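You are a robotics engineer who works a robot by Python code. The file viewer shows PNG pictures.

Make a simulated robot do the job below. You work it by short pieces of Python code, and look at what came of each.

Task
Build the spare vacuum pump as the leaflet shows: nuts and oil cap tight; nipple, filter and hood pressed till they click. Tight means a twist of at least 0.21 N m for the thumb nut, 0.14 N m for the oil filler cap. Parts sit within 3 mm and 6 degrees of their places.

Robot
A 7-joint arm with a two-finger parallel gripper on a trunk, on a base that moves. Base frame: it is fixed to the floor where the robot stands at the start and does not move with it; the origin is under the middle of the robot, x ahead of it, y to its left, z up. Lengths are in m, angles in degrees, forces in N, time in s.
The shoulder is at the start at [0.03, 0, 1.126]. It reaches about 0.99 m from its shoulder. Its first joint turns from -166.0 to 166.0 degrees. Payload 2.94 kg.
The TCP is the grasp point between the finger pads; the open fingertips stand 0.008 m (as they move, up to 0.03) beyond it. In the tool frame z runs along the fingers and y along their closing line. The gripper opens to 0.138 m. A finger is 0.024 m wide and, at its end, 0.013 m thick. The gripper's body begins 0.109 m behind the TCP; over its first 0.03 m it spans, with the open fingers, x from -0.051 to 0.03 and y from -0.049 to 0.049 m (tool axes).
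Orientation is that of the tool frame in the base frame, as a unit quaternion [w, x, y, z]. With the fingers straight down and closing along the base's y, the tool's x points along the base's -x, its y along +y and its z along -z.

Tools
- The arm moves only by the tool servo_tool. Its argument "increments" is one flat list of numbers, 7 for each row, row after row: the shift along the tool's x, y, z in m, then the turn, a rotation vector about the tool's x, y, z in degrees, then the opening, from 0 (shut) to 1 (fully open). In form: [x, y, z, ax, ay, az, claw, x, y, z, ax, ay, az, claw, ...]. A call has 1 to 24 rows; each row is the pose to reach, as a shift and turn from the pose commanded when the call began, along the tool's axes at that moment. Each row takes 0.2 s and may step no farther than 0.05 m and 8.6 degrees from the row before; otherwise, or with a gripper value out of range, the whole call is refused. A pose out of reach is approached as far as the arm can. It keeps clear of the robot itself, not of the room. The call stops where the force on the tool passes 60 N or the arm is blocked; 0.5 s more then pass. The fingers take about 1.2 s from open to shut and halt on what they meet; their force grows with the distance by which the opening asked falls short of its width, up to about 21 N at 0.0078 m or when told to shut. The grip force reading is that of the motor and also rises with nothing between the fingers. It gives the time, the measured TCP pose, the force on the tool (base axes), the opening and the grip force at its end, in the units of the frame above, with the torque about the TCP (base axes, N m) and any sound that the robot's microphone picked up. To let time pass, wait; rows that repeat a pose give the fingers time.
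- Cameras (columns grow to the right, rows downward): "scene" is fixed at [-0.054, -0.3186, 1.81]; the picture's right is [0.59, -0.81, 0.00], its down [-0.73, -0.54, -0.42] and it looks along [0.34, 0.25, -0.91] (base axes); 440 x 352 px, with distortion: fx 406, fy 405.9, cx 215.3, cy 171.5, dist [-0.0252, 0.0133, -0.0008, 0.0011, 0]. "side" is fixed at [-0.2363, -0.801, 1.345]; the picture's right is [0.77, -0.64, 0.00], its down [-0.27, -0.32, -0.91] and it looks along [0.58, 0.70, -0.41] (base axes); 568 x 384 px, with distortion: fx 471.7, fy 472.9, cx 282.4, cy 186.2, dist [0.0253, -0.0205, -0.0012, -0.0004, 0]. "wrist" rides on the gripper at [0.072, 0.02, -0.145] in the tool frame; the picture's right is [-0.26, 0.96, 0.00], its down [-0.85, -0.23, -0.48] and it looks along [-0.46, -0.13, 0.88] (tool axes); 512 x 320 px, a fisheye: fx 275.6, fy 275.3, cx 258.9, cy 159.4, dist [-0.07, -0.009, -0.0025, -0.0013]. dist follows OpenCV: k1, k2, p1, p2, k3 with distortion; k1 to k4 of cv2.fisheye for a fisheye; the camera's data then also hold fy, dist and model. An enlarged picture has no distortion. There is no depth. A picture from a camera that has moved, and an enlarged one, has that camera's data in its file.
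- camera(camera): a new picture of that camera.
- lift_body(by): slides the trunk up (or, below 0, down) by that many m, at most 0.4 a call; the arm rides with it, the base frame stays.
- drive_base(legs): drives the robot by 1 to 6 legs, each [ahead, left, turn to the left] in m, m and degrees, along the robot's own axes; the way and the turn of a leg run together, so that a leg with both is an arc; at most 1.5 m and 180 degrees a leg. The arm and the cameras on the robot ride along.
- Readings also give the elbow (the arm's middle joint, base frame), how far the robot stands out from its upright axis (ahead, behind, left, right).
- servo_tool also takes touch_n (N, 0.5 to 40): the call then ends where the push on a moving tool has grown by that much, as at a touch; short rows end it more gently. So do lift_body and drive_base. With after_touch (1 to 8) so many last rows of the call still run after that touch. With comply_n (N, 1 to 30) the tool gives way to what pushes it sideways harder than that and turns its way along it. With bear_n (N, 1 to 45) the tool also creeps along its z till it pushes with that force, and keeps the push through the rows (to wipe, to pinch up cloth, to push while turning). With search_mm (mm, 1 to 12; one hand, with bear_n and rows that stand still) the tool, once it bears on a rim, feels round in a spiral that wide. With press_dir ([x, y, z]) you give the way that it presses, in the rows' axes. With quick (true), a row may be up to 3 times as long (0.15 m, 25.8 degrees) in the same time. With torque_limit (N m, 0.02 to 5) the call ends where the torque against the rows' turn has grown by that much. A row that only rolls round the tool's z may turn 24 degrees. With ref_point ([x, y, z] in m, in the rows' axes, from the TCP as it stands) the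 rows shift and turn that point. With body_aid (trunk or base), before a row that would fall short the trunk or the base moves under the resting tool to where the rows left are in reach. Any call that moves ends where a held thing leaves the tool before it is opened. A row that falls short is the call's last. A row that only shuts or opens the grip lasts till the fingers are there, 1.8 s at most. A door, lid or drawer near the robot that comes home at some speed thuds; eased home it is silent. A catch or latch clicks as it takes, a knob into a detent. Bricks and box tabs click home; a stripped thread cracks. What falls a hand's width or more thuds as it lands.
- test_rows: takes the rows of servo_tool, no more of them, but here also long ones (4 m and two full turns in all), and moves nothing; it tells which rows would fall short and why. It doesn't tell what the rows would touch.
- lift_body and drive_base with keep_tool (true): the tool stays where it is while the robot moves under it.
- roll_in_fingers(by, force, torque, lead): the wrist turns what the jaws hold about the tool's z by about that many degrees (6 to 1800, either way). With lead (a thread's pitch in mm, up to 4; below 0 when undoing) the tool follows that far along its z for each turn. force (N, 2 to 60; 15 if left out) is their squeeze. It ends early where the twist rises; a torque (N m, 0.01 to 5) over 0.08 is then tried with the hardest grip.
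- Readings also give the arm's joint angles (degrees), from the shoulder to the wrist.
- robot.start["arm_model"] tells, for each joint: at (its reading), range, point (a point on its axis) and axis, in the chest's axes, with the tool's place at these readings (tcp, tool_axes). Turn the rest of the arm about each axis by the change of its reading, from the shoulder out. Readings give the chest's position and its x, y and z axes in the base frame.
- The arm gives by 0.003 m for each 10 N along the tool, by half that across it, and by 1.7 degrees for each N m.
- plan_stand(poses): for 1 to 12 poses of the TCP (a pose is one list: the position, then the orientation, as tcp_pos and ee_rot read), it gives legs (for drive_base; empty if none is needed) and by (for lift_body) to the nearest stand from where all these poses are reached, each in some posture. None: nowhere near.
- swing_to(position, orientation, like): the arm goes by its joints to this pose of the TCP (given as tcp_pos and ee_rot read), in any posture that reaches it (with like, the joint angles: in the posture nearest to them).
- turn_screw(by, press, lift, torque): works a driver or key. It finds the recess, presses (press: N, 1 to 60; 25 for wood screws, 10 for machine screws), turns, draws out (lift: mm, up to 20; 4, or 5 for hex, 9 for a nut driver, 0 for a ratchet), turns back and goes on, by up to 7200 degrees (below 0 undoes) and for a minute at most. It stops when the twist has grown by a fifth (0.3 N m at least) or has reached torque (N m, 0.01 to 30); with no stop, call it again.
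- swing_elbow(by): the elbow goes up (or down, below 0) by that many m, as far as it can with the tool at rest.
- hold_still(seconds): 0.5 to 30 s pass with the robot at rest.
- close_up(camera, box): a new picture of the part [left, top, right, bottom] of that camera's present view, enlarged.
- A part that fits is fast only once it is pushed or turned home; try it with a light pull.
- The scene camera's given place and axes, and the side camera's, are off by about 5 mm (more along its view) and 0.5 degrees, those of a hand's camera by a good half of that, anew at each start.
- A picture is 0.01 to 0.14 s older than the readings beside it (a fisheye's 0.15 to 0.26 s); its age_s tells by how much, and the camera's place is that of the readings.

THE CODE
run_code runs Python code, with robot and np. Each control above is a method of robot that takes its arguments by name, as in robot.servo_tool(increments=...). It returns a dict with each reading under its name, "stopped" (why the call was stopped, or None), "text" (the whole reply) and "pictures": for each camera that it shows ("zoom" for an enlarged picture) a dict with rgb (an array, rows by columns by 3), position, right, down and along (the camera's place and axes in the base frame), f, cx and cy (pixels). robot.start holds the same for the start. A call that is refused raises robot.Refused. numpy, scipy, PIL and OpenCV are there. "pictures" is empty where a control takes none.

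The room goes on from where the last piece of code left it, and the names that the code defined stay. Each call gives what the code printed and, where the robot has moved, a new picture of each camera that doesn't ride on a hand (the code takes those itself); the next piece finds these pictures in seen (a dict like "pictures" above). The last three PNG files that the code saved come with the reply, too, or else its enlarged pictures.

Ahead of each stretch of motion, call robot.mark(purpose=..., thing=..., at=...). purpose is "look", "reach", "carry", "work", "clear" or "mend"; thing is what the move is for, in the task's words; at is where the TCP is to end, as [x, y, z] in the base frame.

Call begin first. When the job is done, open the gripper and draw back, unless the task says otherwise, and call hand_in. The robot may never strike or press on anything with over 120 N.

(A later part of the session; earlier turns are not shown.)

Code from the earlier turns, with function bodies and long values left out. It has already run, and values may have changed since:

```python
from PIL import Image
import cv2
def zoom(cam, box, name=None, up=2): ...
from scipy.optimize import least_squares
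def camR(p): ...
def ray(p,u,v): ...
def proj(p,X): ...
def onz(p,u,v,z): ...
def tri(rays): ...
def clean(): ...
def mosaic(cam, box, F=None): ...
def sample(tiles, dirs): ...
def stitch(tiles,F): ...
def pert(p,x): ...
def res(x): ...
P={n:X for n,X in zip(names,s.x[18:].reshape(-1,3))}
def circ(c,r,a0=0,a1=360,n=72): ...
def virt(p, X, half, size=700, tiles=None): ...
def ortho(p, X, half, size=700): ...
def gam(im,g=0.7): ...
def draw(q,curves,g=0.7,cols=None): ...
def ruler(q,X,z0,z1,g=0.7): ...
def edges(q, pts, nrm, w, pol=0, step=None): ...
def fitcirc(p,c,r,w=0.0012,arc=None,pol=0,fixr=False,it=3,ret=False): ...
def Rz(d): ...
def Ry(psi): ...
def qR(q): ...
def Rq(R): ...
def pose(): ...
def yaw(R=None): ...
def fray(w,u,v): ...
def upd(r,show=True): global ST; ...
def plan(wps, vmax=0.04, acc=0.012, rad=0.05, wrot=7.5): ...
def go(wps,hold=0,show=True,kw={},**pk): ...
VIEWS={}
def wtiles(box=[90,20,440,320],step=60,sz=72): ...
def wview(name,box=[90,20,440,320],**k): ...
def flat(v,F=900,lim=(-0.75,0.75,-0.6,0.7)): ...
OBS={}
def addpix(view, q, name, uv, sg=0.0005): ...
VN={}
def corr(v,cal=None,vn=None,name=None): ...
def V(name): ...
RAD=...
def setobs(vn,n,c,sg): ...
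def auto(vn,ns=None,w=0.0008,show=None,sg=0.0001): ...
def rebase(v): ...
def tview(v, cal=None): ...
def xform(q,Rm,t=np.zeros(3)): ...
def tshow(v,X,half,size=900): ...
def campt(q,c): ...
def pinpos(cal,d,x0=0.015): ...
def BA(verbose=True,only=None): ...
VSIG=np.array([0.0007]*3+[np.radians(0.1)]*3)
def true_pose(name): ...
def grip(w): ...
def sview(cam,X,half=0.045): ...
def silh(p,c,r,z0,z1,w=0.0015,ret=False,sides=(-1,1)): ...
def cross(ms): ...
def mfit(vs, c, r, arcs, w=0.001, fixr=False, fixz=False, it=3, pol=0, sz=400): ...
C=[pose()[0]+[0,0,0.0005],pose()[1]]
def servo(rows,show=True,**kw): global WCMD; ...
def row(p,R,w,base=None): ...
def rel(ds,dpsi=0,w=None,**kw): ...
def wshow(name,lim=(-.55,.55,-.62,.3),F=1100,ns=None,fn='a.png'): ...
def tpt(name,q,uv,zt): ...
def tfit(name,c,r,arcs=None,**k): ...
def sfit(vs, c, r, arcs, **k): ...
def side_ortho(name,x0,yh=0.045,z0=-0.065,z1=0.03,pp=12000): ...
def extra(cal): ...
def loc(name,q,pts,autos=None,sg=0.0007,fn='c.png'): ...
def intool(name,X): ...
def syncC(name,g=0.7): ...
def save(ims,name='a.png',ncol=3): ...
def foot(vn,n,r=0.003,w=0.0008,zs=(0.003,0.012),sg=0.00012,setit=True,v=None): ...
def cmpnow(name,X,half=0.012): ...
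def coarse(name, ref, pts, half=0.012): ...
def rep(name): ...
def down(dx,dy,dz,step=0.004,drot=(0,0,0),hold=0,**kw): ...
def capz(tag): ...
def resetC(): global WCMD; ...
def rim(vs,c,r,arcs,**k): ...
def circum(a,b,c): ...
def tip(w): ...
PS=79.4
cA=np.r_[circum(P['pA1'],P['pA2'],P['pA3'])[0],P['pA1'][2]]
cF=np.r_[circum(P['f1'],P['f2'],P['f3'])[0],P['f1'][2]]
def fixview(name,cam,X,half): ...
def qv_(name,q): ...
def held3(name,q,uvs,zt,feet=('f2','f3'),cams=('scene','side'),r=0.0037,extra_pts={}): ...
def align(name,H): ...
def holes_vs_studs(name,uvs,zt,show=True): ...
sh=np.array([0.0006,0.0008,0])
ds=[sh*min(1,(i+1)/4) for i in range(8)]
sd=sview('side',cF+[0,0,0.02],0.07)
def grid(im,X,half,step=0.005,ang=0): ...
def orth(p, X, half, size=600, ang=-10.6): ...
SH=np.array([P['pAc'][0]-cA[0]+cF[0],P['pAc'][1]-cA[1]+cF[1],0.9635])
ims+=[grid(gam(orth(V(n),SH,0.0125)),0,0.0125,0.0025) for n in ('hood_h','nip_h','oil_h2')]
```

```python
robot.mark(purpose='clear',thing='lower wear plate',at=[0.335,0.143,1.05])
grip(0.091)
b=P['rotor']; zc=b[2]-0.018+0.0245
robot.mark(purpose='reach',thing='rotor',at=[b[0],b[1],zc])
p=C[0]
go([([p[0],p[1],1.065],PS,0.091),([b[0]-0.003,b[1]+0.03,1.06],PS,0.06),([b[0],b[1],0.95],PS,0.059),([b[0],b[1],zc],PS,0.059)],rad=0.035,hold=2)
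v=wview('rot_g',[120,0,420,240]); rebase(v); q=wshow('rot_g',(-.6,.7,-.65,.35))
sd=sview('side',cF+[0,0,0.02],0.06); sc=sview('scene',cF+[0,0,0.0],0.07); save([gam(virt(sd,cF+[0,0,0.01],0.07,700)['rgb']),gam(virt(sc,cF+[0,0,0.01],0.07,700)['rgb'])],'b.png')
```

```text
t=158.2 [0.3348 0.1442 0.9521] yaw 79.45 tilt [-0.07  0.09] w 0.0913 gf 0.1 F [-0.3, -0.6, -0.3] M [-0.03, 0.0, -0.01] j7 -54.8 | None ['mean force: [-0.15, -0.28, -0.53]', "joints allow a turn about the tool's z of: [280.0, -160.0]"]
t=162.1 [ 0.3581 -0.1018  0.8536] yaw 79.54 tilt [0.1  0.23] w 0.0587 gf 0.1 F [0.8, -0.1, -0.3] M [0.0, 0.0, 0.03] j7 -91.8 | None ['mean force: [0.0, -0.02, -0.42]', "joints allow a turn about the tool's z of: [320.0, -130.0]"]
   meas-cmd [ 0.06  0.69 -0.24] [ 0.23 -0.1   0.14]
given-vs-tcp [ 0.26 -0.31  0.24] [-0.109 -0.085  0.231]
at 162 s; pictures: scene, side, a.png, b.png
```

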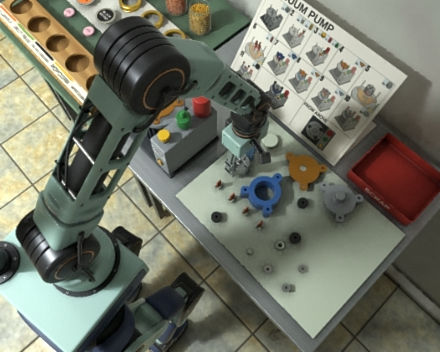

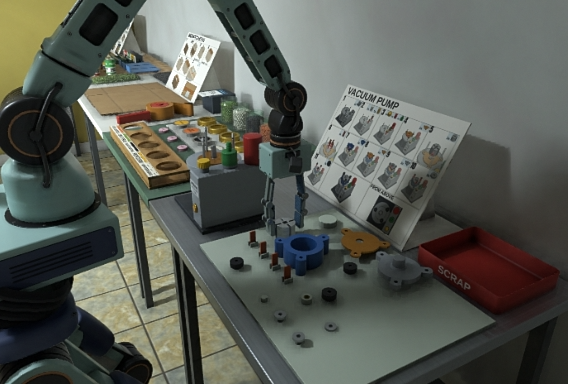

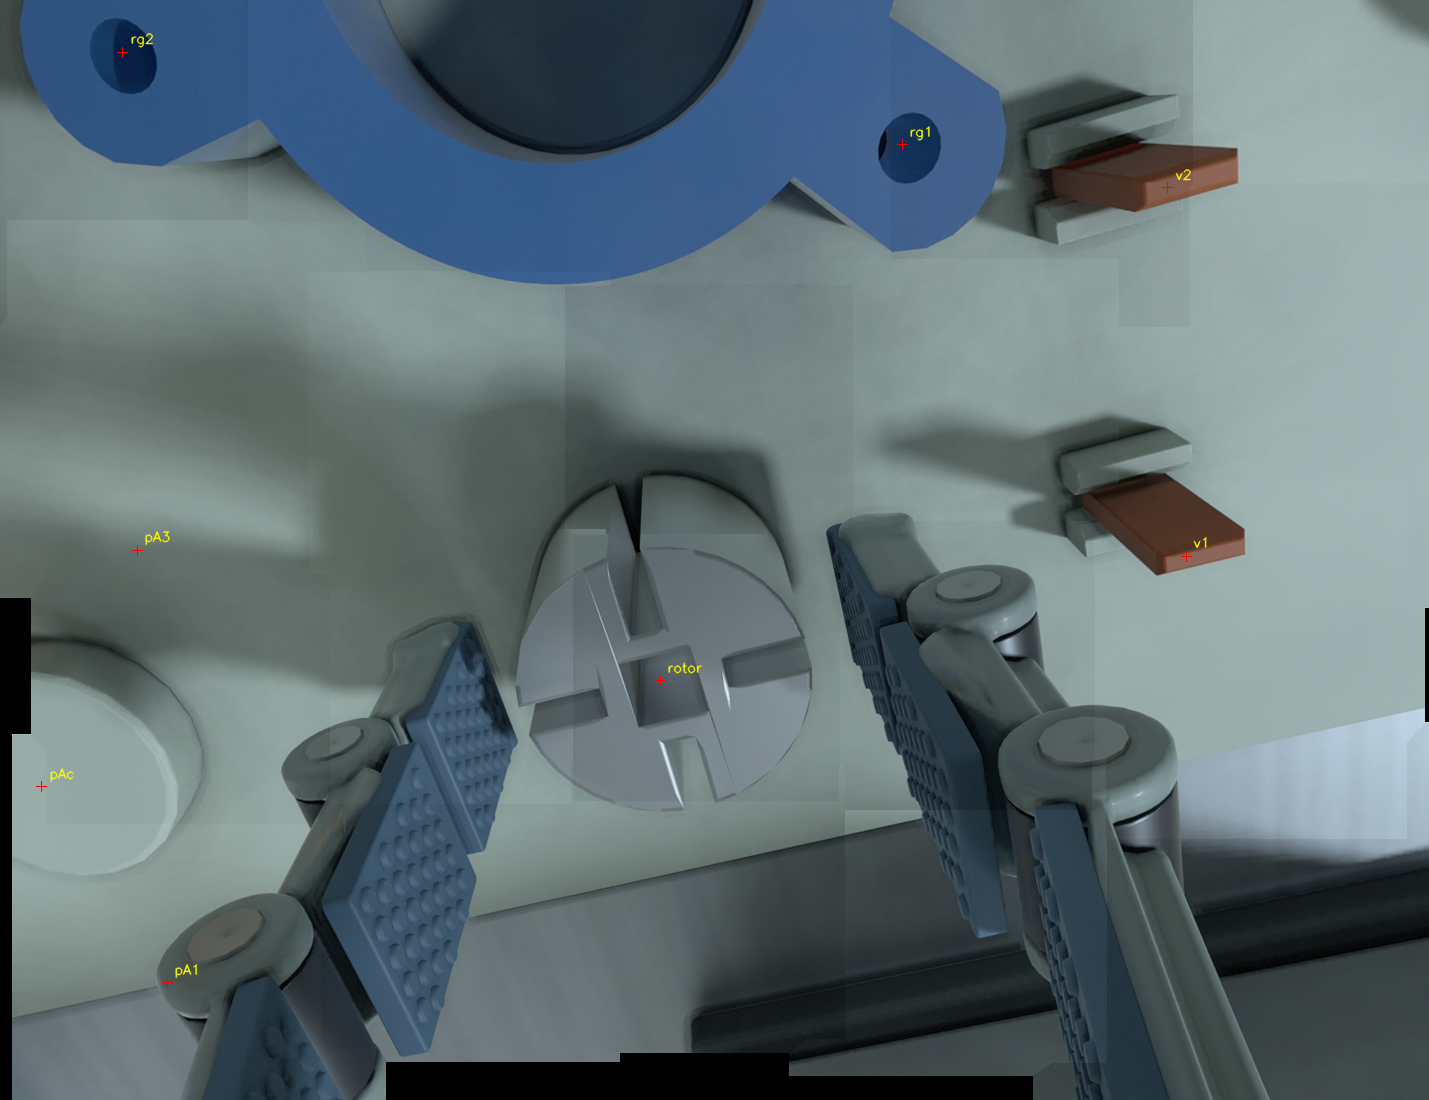

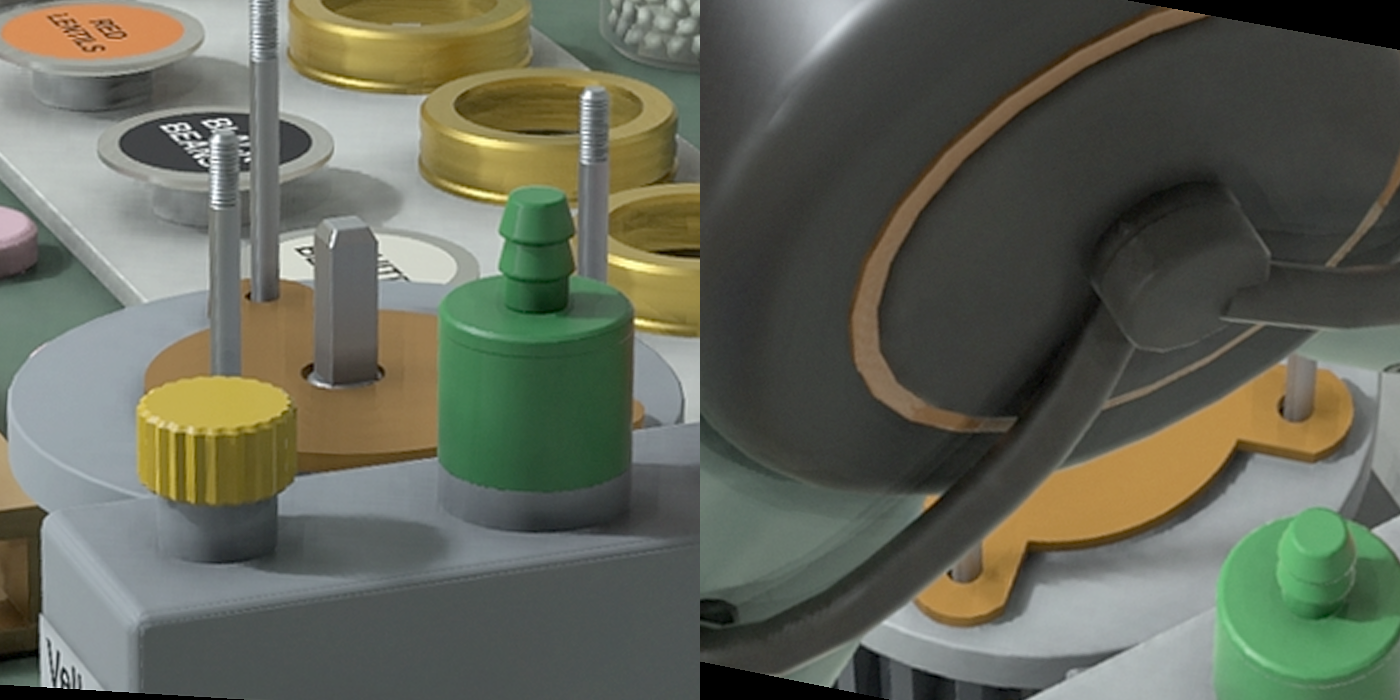

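```python
p,R=loc('rot_g',q,{'rg2':(123,55),'rg1':(909,148),'rotor':(664,684)},fn=None); print(1000*intool('rot_g',P['rotor'])); ROT_T=intool('rot_g',P['rotor'])
syncC('rot_g',0.7)
grip(0)
SH=np.array([P['pAc'][0]-cA[0]+cF[0],P['pAc'][1]-cA[1]+cF[1],0.965])
zh=0.965+0.036+ROT_T[2]+0.005; p=C[0]
robot.mark(purpose='carry',thing='rotor',at=[SH[0],SH[1],zh])
go([([p[0],p[1],1.0],PS,0),([p[0]-0.003,p[1]+0.03,1.075],None,0),([SH[0],SH[1],1.07],PS,0),([SH[0],SH[1],zh],PS,0)],rad=0.04,hold=2)
v=wview('rot_h',[130,40,400,240]); rebase(v); q=wshow('rot_h',(-.55,.6,-.5,.35))
sd=sview('side',SH+[0,0,0.01],0.04); Image.fromarray(gam(virt(sd,SH+[0,0,0.01],0.045,800)['rgb'])).save('b.png')
```

```text
scene [-3.76  2.13 -1.48] [-0.498  0.198 -0.029] sd [0.87 0.99 1.85] [0.052 0.049 0.045]
side [ 0.51 -3.9   6.98] [-0.029 -0.096  0.045] sd [0.82 0.81 1.84] [0.031 0.041 0.045]
wrist [-0.44 -1.6   0.1 ] [-0.039  0.094  0.046] sd [0.17 0.87 1.54] [0.045 0.045 0.044]
  rot_g 3 med 0.05 [] (array([ 0.29, -0.5 , -1.25]), array([ 0.006, -0.008, -0.02 ]))
true [ 0.3584 -0.1023  0.8523] yaw 79.52 tilt [0.1105 0.2403] true-C [ 0.33 -0.05 -1.41] [ 0.17 -0.08  0.08]
[0.2216 0.4366 4.7879]
t=163.2 [ 0.358  -0.1018  0.8537] yaw 79.54 tilt [0.1  0.23] w 0.0449 gf 20.5 F [-0.6, 0.4, 0.5] M [-0.02, 0.01, 0.03] j7 -91.8 | None ['mean force: [-0.03, -0.01, 0.25]', "joints allow a turn about the tool's z of: [320.0, -130.0]"]
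t=166.9 [0.3359 0.1455 1.0103] yaw 79.61 tilt [-0.18 -0.15] w 0.0449 gf 20.9 F [0.6, 0.4, -3.3] M [-0.02, 0.01, 0.03] j7 -55.5 | None ['mean force: [-0.38, 0.19, -4.2]', "joints allow a turn about the tool's z of: [240.0, -170.0]"]
given-vs-tcp [ 1.37 -0.63  0.13] [-0.146  0.113  0.089]
at 167 s; pictures: scene, side, a.png, b.png
```

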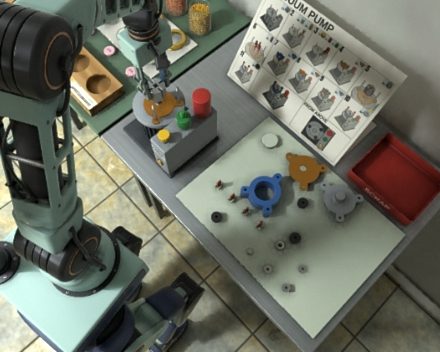

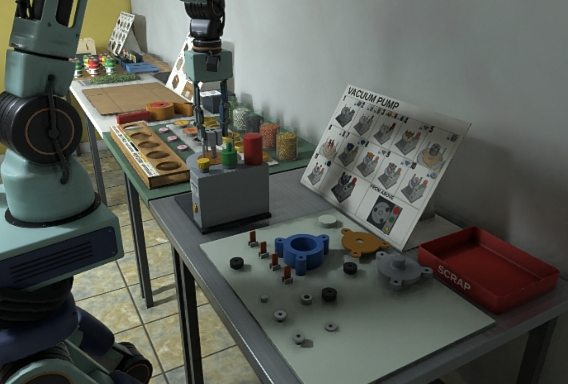

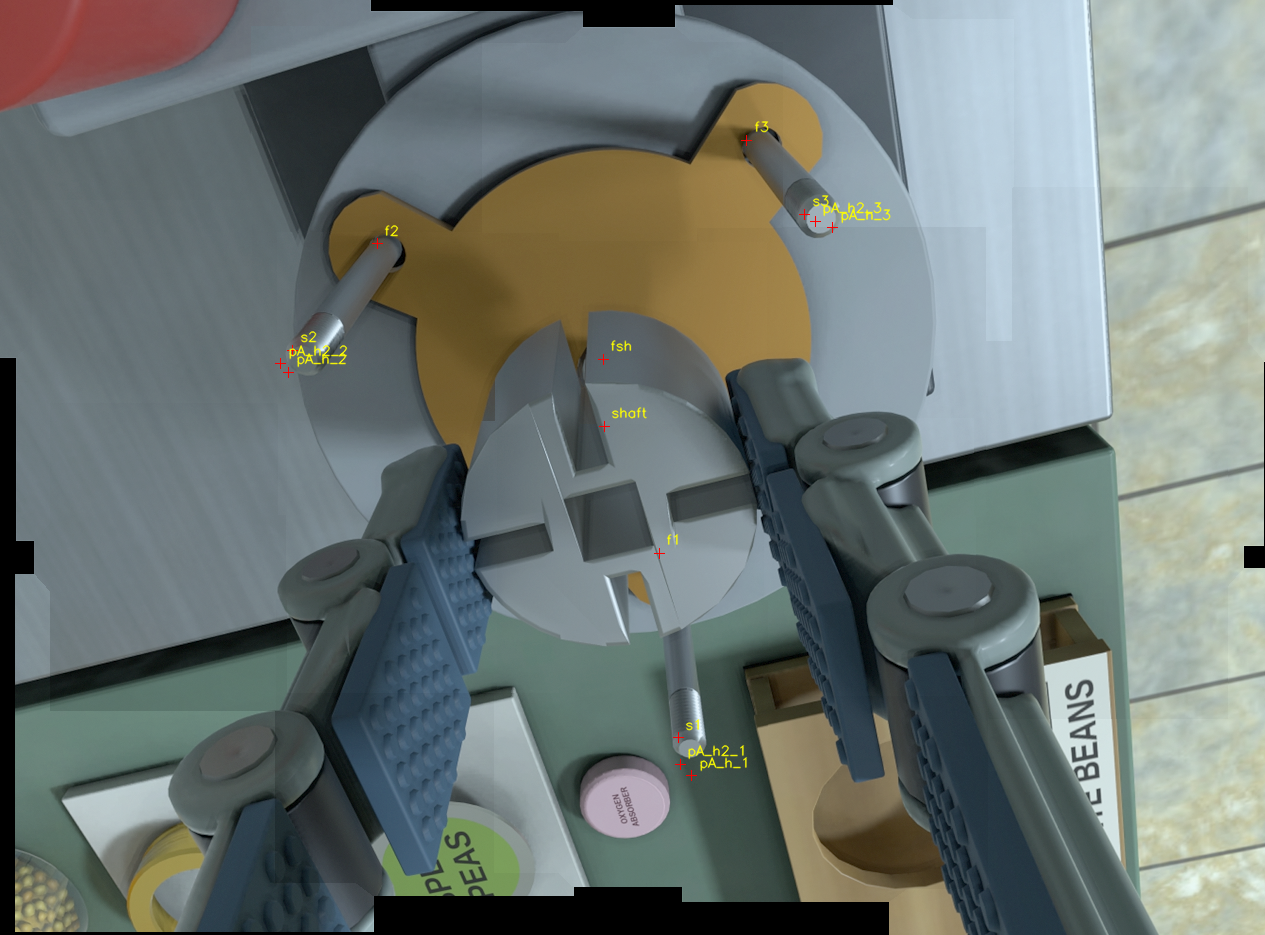

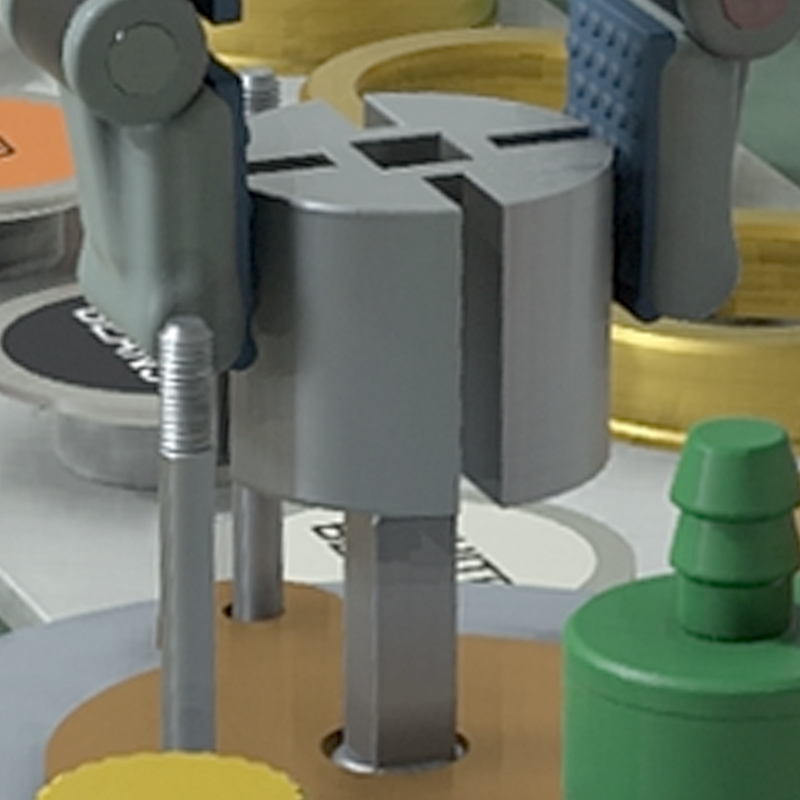

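```python
for k in list(OBS):
    if k[1] in ('s1','s2','s3'): OBS[k]=OBS[k][:2]+(0.002,)
for i in '123': P['s'+i]=np.r_[P['f'+i][:2],0.9995]; RAD['s'+i]=0.002
def stop(vn,n,w=0.0006,sg=0.0001,c0=None):
    vv=V(vn); c0=P[n] if c0 is None else c0
    cand=[fitcirc(vv,c0+np.array(d)*0.0005,0.002,w=w,ret=True) for d in ([0,0,0],[1,0,0],[-1,0,0],[0,1,0],[0,-1,0])]
    c,r,e,qq=min(cand,key=lambda t:t[2]+abs(t[1]-0.002)*400)
    ok=abs(r-0.002)<0.00015 and e<0.06
    if ok: setobs(vn,n,c,sg)
    im=cv2.resize(draw(qq,[circ(c,r,n=19)],cols=[(0,255,0) if ok else (255,0,0)]),(240,240),interpolation=cv2.INTER_AREA)
    cv2.putText(im,'%s %s %.2f %.2f'%(vn,n,2000*r,e),(3,14),0,0.45,(255,255,0),1,cv2.LINE_AA); return im
ims=[]
for vn,ns in [('scene',['s1','s2','s3']),('exh_h',['s2']),('hood_h',['s2']),('inlet_h',['s3']),('nip_h',['s3']),('oil_h2',['s3']),('pA_h2',['s3'])]:
    for n in ns: ims.append(stop(vn,n))
for n,uv in {'s2':(304,358),'s3':(821,219),'s1':(688,748)}.items(): ims.append(stop('rot_h',n,c0=onz(qv_('rot_h',q),*uv,0.9995)))
save(ims,'c.png',6); BA(only=['rot_h','scene']); print([P['s'+i] for i in '123'],[P['f'+i] for i in '123']); p,R=rep('rot_h')
```

```text
scene [-4.16  2.06 -1.45] [-0.5    0.183 -0.007] sd [0.85 0.96 1.84] [0.05  0.047 0.044]
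side [ 0.42 -4.12  6.99] [-0.03  -0.105  0.065] sd [0.81 0.8  1.84] [0.03  0.041 0.044]
wrist [-0.48 -1.75  0.05] [-0.038  0.101  0.037] sd [0.17 0.86 1.54] [0.043 0.044 0.043]
  rot_h 3 med 0.06 [] (array([ 1.24, -1.06, -0.75]), array([ 0.014,  0.011, -0.129]))
  scene 43 med 0.08 [] 
[array([0.3443, 0.1928, 0.9997]), array([0.3661, 0.1032, 0.9997]), array([0.2913, 0.1172, 0.9997])] [array([0.3443, 0.1927, 0.9294]), array([0.3662, 0.1032, 0.9294]), array([0.2915, 0.1172, 0.9293])]
true [0.3371 0.1444 1.0095] yaw 79.48 tilt [-0.19 -0.13] true-C [ 1.46 -1.02 -1.24] [-0.13  0.19  0.08]
at 167 s; pictures: c.png
```

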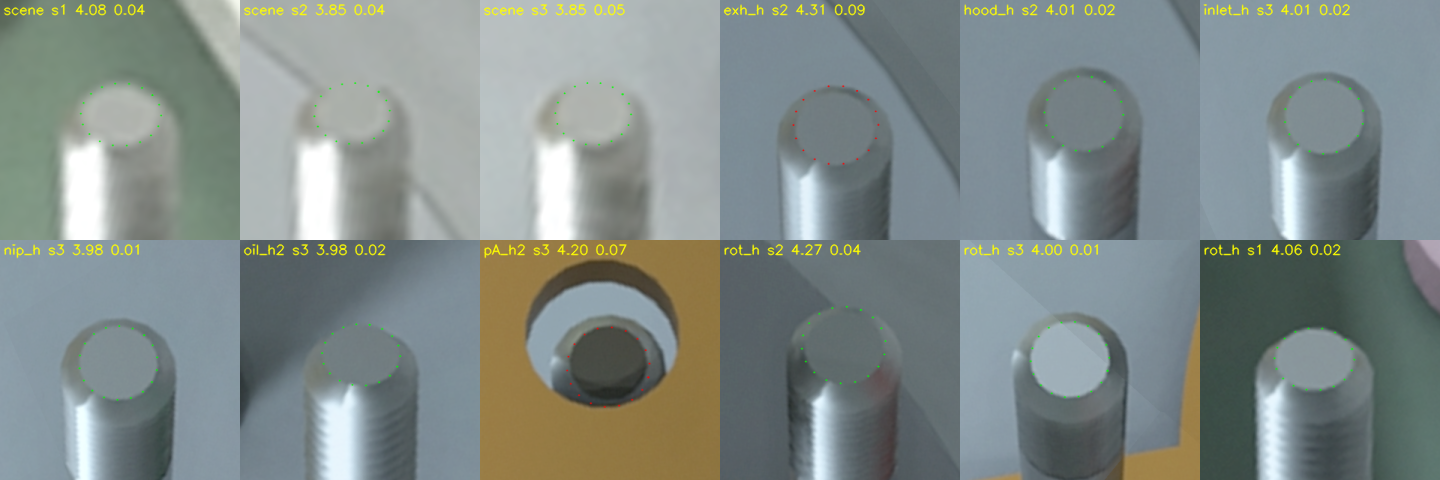

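```python
cF=np.r_[circum(P['f1'],P['f2'],P['f3'])[0],P['f1'][2]]; cA=np.r_[circum(P['pA1'],P['pA2'],P['pA3'])[0],P['pA1'][2]]
SH=np.array([P['pAc'][0]-cA[0]+cF[0],P['pAc'][1]-cA[1]+cF[1],0.965])
sd=dict(V('side'),tiles=sd['tiles'])
c,r,er,i=rim([V('rot_h'),sd],p+R@(ROT_T*[1,0,1]+[0,0,0.036]),0.0225,[[(-70,-25),(-5,60)],[(-60,10),(35,80)]],w=0.001,fixr=True); print(c,r,er,1000*(SH-c)); save(i,'c.png')
d=SH-c
if np.linalg.norm(d[:2]-[-0.0015,0.0015])<0.001:
    r=down(d[0],d[1],-(c[2]-0.9333)-0.0015,step=0.004,touch_n=6)
sd=sview('side',SH+[0,0,-0.01],0.04); Image.fromarray(gam(virt(sd,SH+[0,0,-0.01],0.045,800)['rgb'])).save('b.png')
```

```text
[0.3365 0.1441 0.9694] 0.0225 0.02504113257180849 [-0.9541  1.3765 -4.3923]
t=169.7 [0.3353 0.1453 0.9736] yaw 79.61 tilt [-0.18 -0.15] w 0.0449 gf 21.2 F [0.2, -0.1, -2.4] M [0.02, -0.02, 0.02] j7 -54.3 | stopped in row 10: the force on the tool changed by as much as was asked; the commanded pose now lies on the row's line, as far along as the tool got ["joints allow a turn about the tool's z of: [280.0, -160.0]", "stopped in row 10: the force on the tool changed by as much as was asked; the commanded pose now lies on the row's line, as far along as the tool got"]
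at 170 s; pictures: scene, side, c.png, b.png
```

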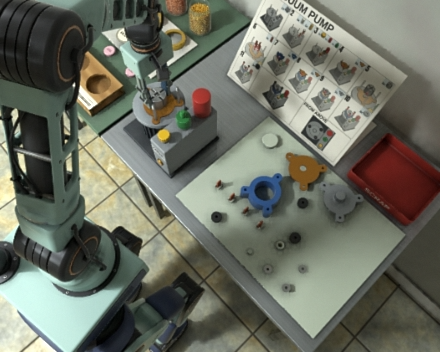

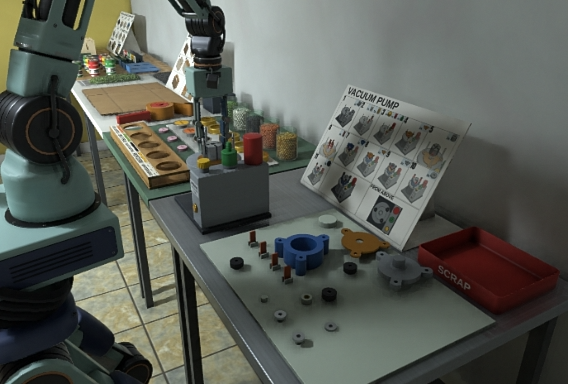

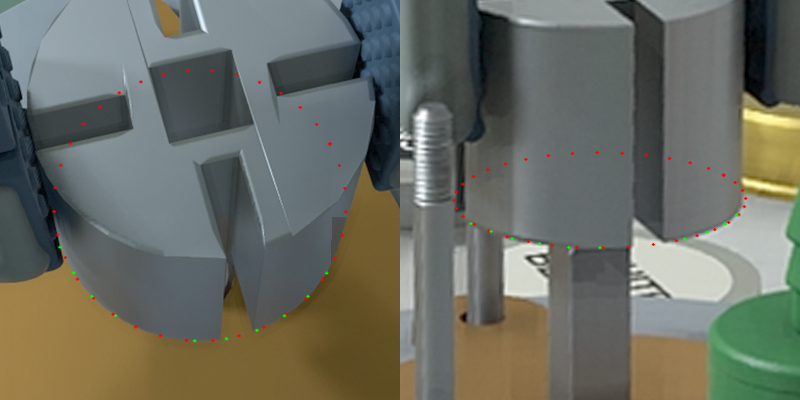

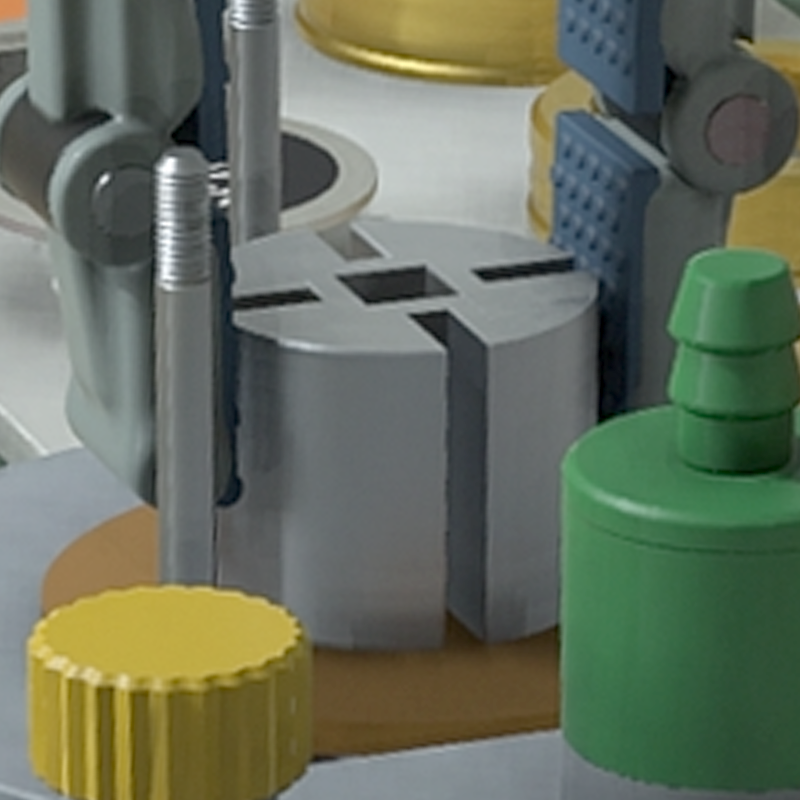

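```python
print([P['v%d'%i] for i in (1,2,3,4)])
ims=[]
for n,vs in [('v1',['rot_g','inlet_h','hood_h','scene']),('v2',['rot_g','inlet_h','hood_h','scene']),('v3',['oil_h2','nip_h','start','scene']),('v4',['cap_g','filter_g','filter_h','scene'])]:
    X=np.r_[P[n][:2],0.8463]
    for vn in vs:
        im=grid(gam(orth(V(vn),X,0.0125,480)),0,0.0125,0.0025); cv2.putText(im,n+' '+vn,(3,14),0,0.5,(255,255,0),1,cv2.LINE_AA); ims.append(im)
save(ims,'a.png',4)
save([ruler(virt(V('side'),np.r_[P[n][:2],0.83],0.024,480),P[n],0.81,0.85) for n in ('v1','v2','v3','v4')],'b.png',4)
cR=np.r_[circum(P['rg1'],P['rg2'],P['rg3'])[0],P['rg1'][2]]
c,r,er,i=mfit([V('filter_g'),V('scene'),V('side')],cR,0.0275,[[(140,220)],None,None],w=0.0015); print(cR,c,r,er)
```

```text
[array([ 0.2803, -0.0865,  0.8458]), array([ 0.2713, -0.1359,  0.8457]), array([ 0.2619, -0.1852,  0.8458]), array([ 0.2521, -0.2347,  0.8461])]
[ 0.3281 -0.1971  0.848 ] [ 0.3272 -0.197   0.848 ] 0.027280904619857733 0.01653801453551495
at 170 s; pictures: a.png, b.png
```

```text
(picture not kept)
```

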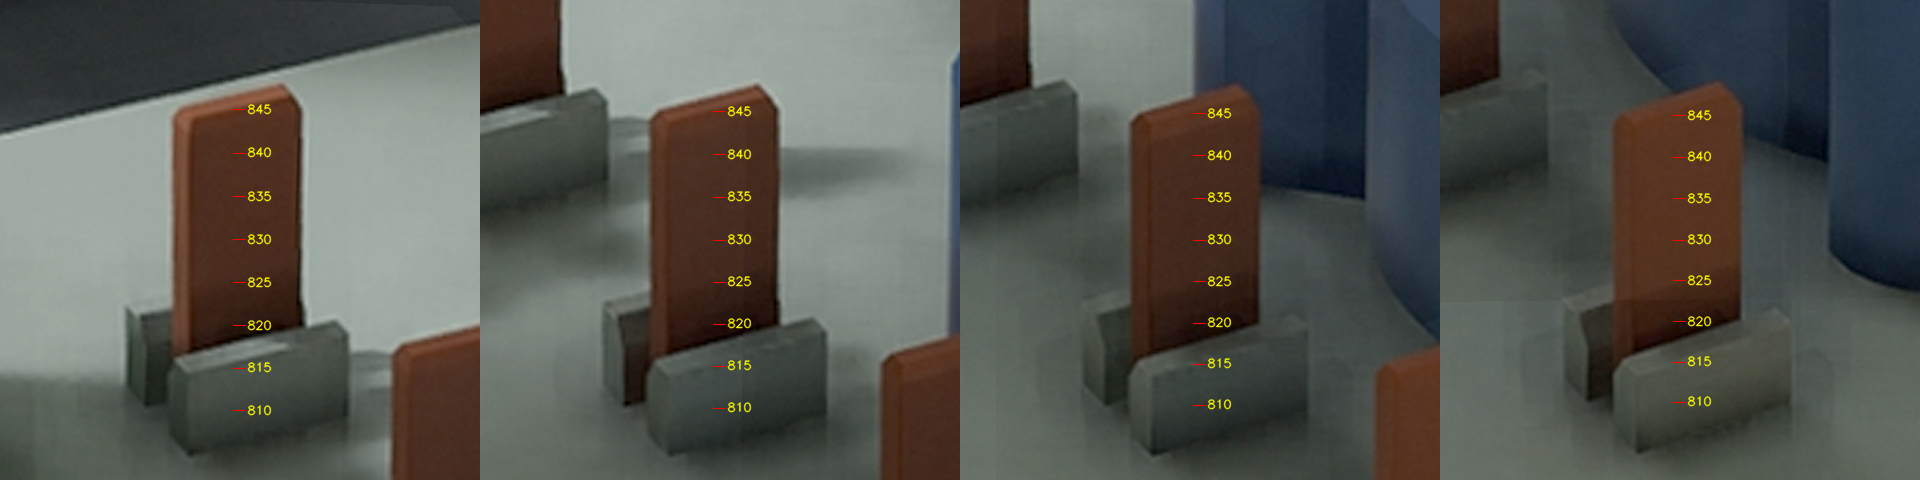

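```python
EX=Rz(-10.6)@np.array([1.,0,0]); EY=Rz(-10.6)@np.array([0,1.,0]); P0=-10.6
VP={}
for n,(a,b_) in {'v1':(-1.0,-0.9),'v2':(-1.1,-0.65),'v3':(-1.3,-0.55),'v4':(-0.6,-0.35)}.items(): VP[n]=np.r_[P[n][:2],0.8465]+EX*a/1000+EY*b_/1000
print(VP)
for k in list(P):
    if k.startswith('pA_h') or k in ('fsh','m1'): pass
robot.mark(purpose='clear',thing='rotor',at=[0.335,0.145,1.05])
grip(0.056)
ZV=0.8465-0.0075+tip(0.0038)
def to_vane(n,psi0,w0):
    b=VP[n]; p=C[0]
    robot.mark(purpose='reach',thing='vane',at=[b[0],b[1],ZV])
    go([([p[0],p[1],1.06],psi0,w0),([b[0]+0.012,b[1]+0.05,1.055],None,None),([b[0],b[1],0.94],P0,0.016),([b[0],b[1],ZV],P0,0.016)],rad=0.035,hold=2)
    v=wview(n+'_g',[130,60,400,260]); rebase(v); return wshow(n+'_g',(-.5,.55,-.4,.45),ns=['rg1','rg2','rg3','nut1','peg','v1','v2','v3','v4'])
q=to_vane('v1',PS,0.056)
```

```text
{'v1': array([ 0.2791, -0.0872,  0.8465]), 'v2': array([ 0.27  , -0.1364,  0.8465]), 'v3': array([ 0.2606, -0.1855,  0.8465]), 'v4': array([ 0.2515, -0.235 ,  0.8465])}
t=170.3 [0.3354 0.1455 0.9737] yaw 79.61 tilt [-0.18 -0.15] w 0.0566 gf 0.2 F [-0.3, -0.3, -0.5] M [-0.01, -0.04, 0.0] j7 -54.3 | None ['mean force: [-0.18, -0.26, -0.98]', "joints allow a turn about the tool's z of: [280.0, -160.0]"]
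t=175.0 [ 0.2792 -0.0855  0.8604] yaw -10.33 tilt [-0.26 -0.32] w 0.0167 gf 0.0 F [0.2, 0.3, 0.0] M [0.02, -0.03, -0.01] j7 -6.5 | None ['mean force: [-0.12, -0.14, 0.08]', "joints allow a turn about the tool's z of: [230.0, -230.0]"]
   meas-cmd [ 0.09  1.68 -0.05] [-0.32  0.26  0.27]
given-vs-tcp [ 0.32 -0.05  0.08] [ 0.057 -0.001  0.035]
at 175 s; pictures: scene, side, a.png
```

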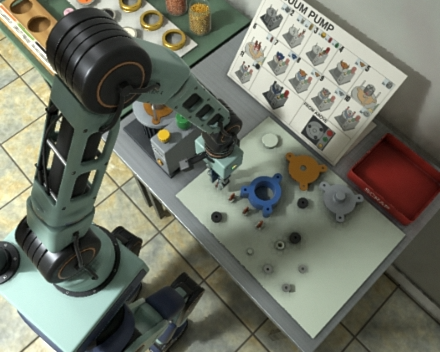

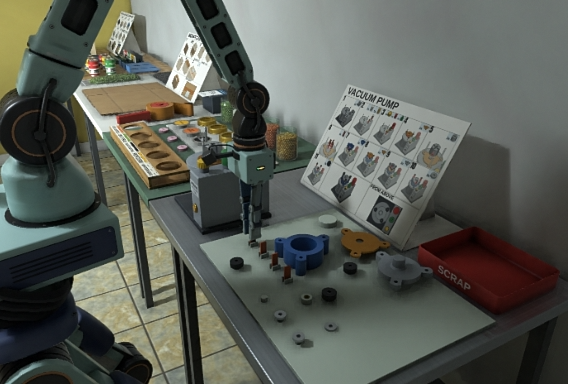

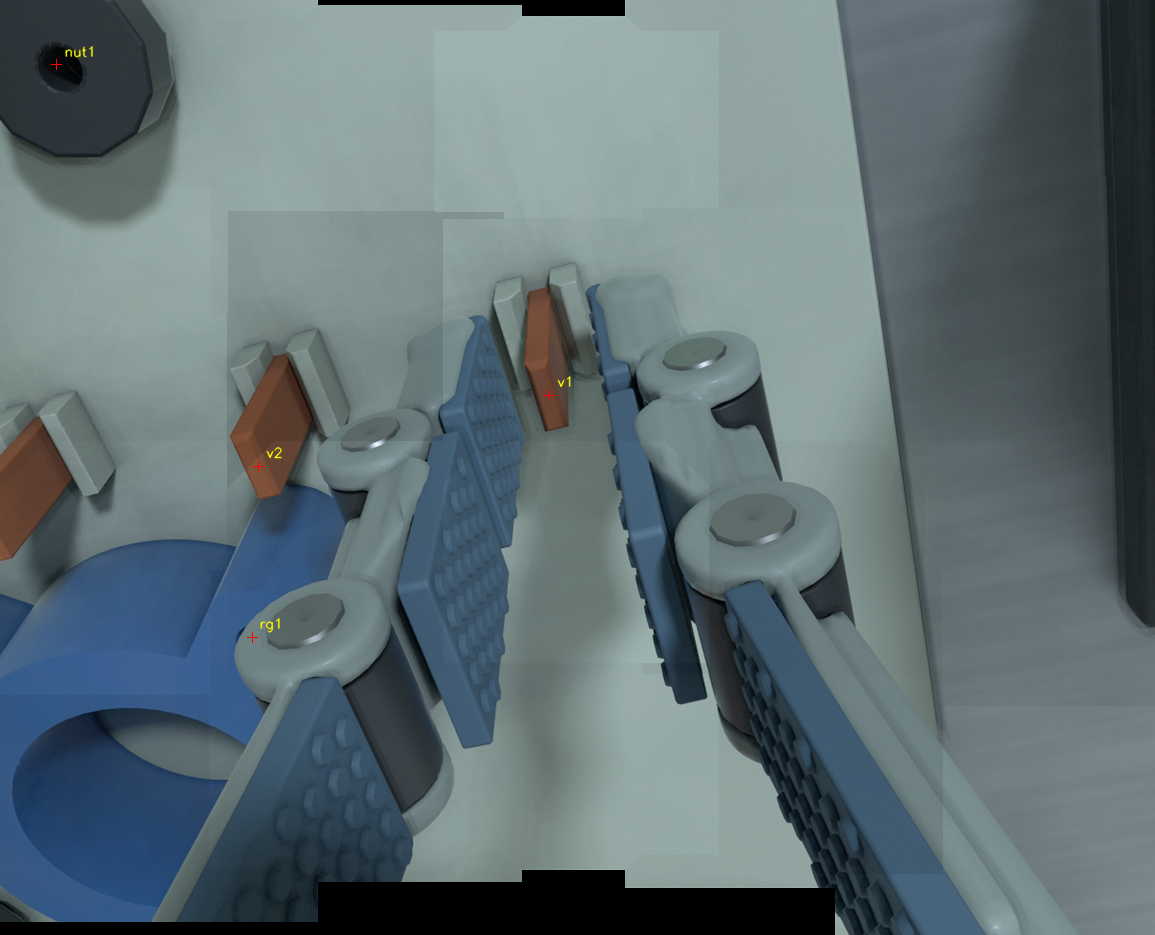

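```python
def pnp(name,marks,verbose=True):
    # marks: list of (X world, measured world point under the present pose, sigma)
    q0=V(name); d=[campt(q0,m)[:2] for X,m,s in marks]; X=np.array([m[0] for m in marks]); sg=np.array([m[2] for m in marks])[:,None]; d=np.array(d)
    def f(x):
        q_=corr(VIEWS[name],None,x); c=(X-q_['position'])@camR(q_)
        return np.r_[(x/VSIG),(((c[:,:2]/c[:,2:]-d)*c[:,2:])/sg).ravel()]
    s=least_squares(f,VN.get(name,np.zeros(6)),x_scale=0.001,loss='soft_l1',f_scale=2); VN[name]=s.x
    if verbose: print('pnp',name,np.round(s.x[:3]*1000,2),np.round(np.degrees(s.x[3:]),2),'res',np.round(s.fun[6:].reshape(-1,2)*sg*1000,2).tolist())
def vane_top(vv,X,ang,half=0.012,size=480):
    # centre of the reddish top face near X, from its two long edges and two ends (ortho view in the vane's axes)
    return gam(orth(vv,X,half,size,ang))
def pickpt(name,q,uv,z): return onz(qv_(name,q),*uv,z)
c,r,e_=fitcirc(V('v1_g'),pickpt('v1_g',q,(61,68),P['nut1'][2]),0.0033,w=0.0006); print(c,r,e_)
pnp('v1_g',[(P['nut1'],c,0.0001),(VP['v1'],pickpt('v1_g',q,(546,396),0.8465),0.0003),(VP['v2'],pickpt('v1_g',q,(255,467),0.8465),0.0003)])
p,R=rep('v1_g'); print(1000*intool('v1_g',VP['v1']))
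save([grid(vane_top(V('v1_g'),VP[n],P0),0,0.012,0.002) for n in ('v1','v2')],'a.png')
```

```text
[ 0.205  -0.1343  0.8279] 0.003369266955046915 0.01847043587497853
pnp v1_g [-0.78 -0.23 -0.07] [ 0.01 -0.   -0.03] res [[0.01, -0.02], [-0.08, 0.05], [-0.1, -0.01]]
true [ 0.2784 -0.0857  0.8603] yaw -10.36 tilt [-0.26 -0.31] true-C [-0.72  0.86 -0.1 ] [-0.22  0.18  0.16]
[-0.9898 -1.2131 13.8318]
at 175 s; pictures: a.png
```

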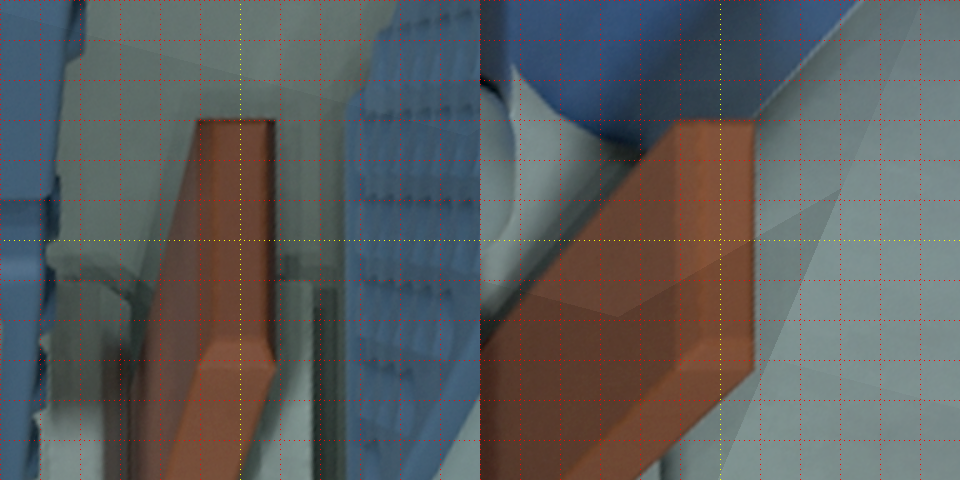

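```python
def take_vane(n,psi,slot_dir,gname):
    global VT
    p,R=true_pose(gname); t=intool(gname,VP[n]); syncC(gname,0.6)
    dy=t[1]-0.0002; d=R@np.array([0,dy,0])
    if abs(dy)>0.0005: rel([d*0.7,d],w=[0.012,0.009])
    grip(0); VT=np.array([t[0],0.0002,t[2]])
    tg=SH+slot_dir*0.0163-Ry(psi)@(VT*[1,1,0]); zh=0.9693+0.0352+VT[2]+0.005; p=C[0]
    robot.mark(purpose='carry',thing='vane',at=[tg[0],tg[1],zh])
    go([([p[0],p[1],0.90],P0,0),([p[0]+0.005,p[1]+0.015,1.08],None,0),([tg[0],tg[1],1.075],psi,0),([tg[0],tg[1],zh],psi,0)],rad=0.04,hold=2)
    v=wview(n+'_h',[130,20,420,230]); rebase(v); q=wshow(n+'_h',(-.55,.65,-.55,.3),ns=['s1','s2','s3','oil','inlet'])
    sd=sview('side',SH+[0,0,0.015],0.04); Image.fromarray(gam(virt(sd,SH+[0,0,0.015],0.04,800)['rgb'])).save('b.png')
    return q,sd
q,sd=take_vane('v1',P0,-EX,'v1_g')
```

```text
t=176.5 [ 0.2797 -0.0873  0.8605] yaw -10.33 tilt [-0.26 -0.32] w 0.0093 gf 0.1 F [0.0, -1.1, -0.2] M [-0.01, -0.05, 0.03] j7 -6.7 | None ["joints allow a turn about the tool's z of: [230.0, -230.0]"]
t=177.0 [ 0.2797 -0.0873  0.8605] yaw -10.33 tilt [-0.26 -0.32] w 0.0039 gf 18.2 F [-0.3, 0.1, 0.0] M [-0.02, 0.01, 0.0] j7 -6.7 | None ['mean force: [-0.01, 0.06, 0.05]', "joints allow a turn about the tool's z of: [230.0, -230.0]"]
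t=180.5 [0.3172 0.1464 1.0249] yaw -10.90 tilt [ 0.11 -0.01] w 0.0039 gf 18.7 F [0.3, 0.1, -0.3] M [0.01, 0.01, 0.0] j7 33.8 | None ['mean force: [0.65, -0.38, -0.54]', "joints allow a turn about the tool's z of: [140.0, -260.0]"]
   meas-cmd [-1.3  -2.09  1.57] [-0.01 -0.11 -0.3 ]
given-vs-tcp [ 0.04 -0.14  0.44] [0.139 0.134 0.178]
at 181 s; pictures: scene, side, a.png, b.png
```

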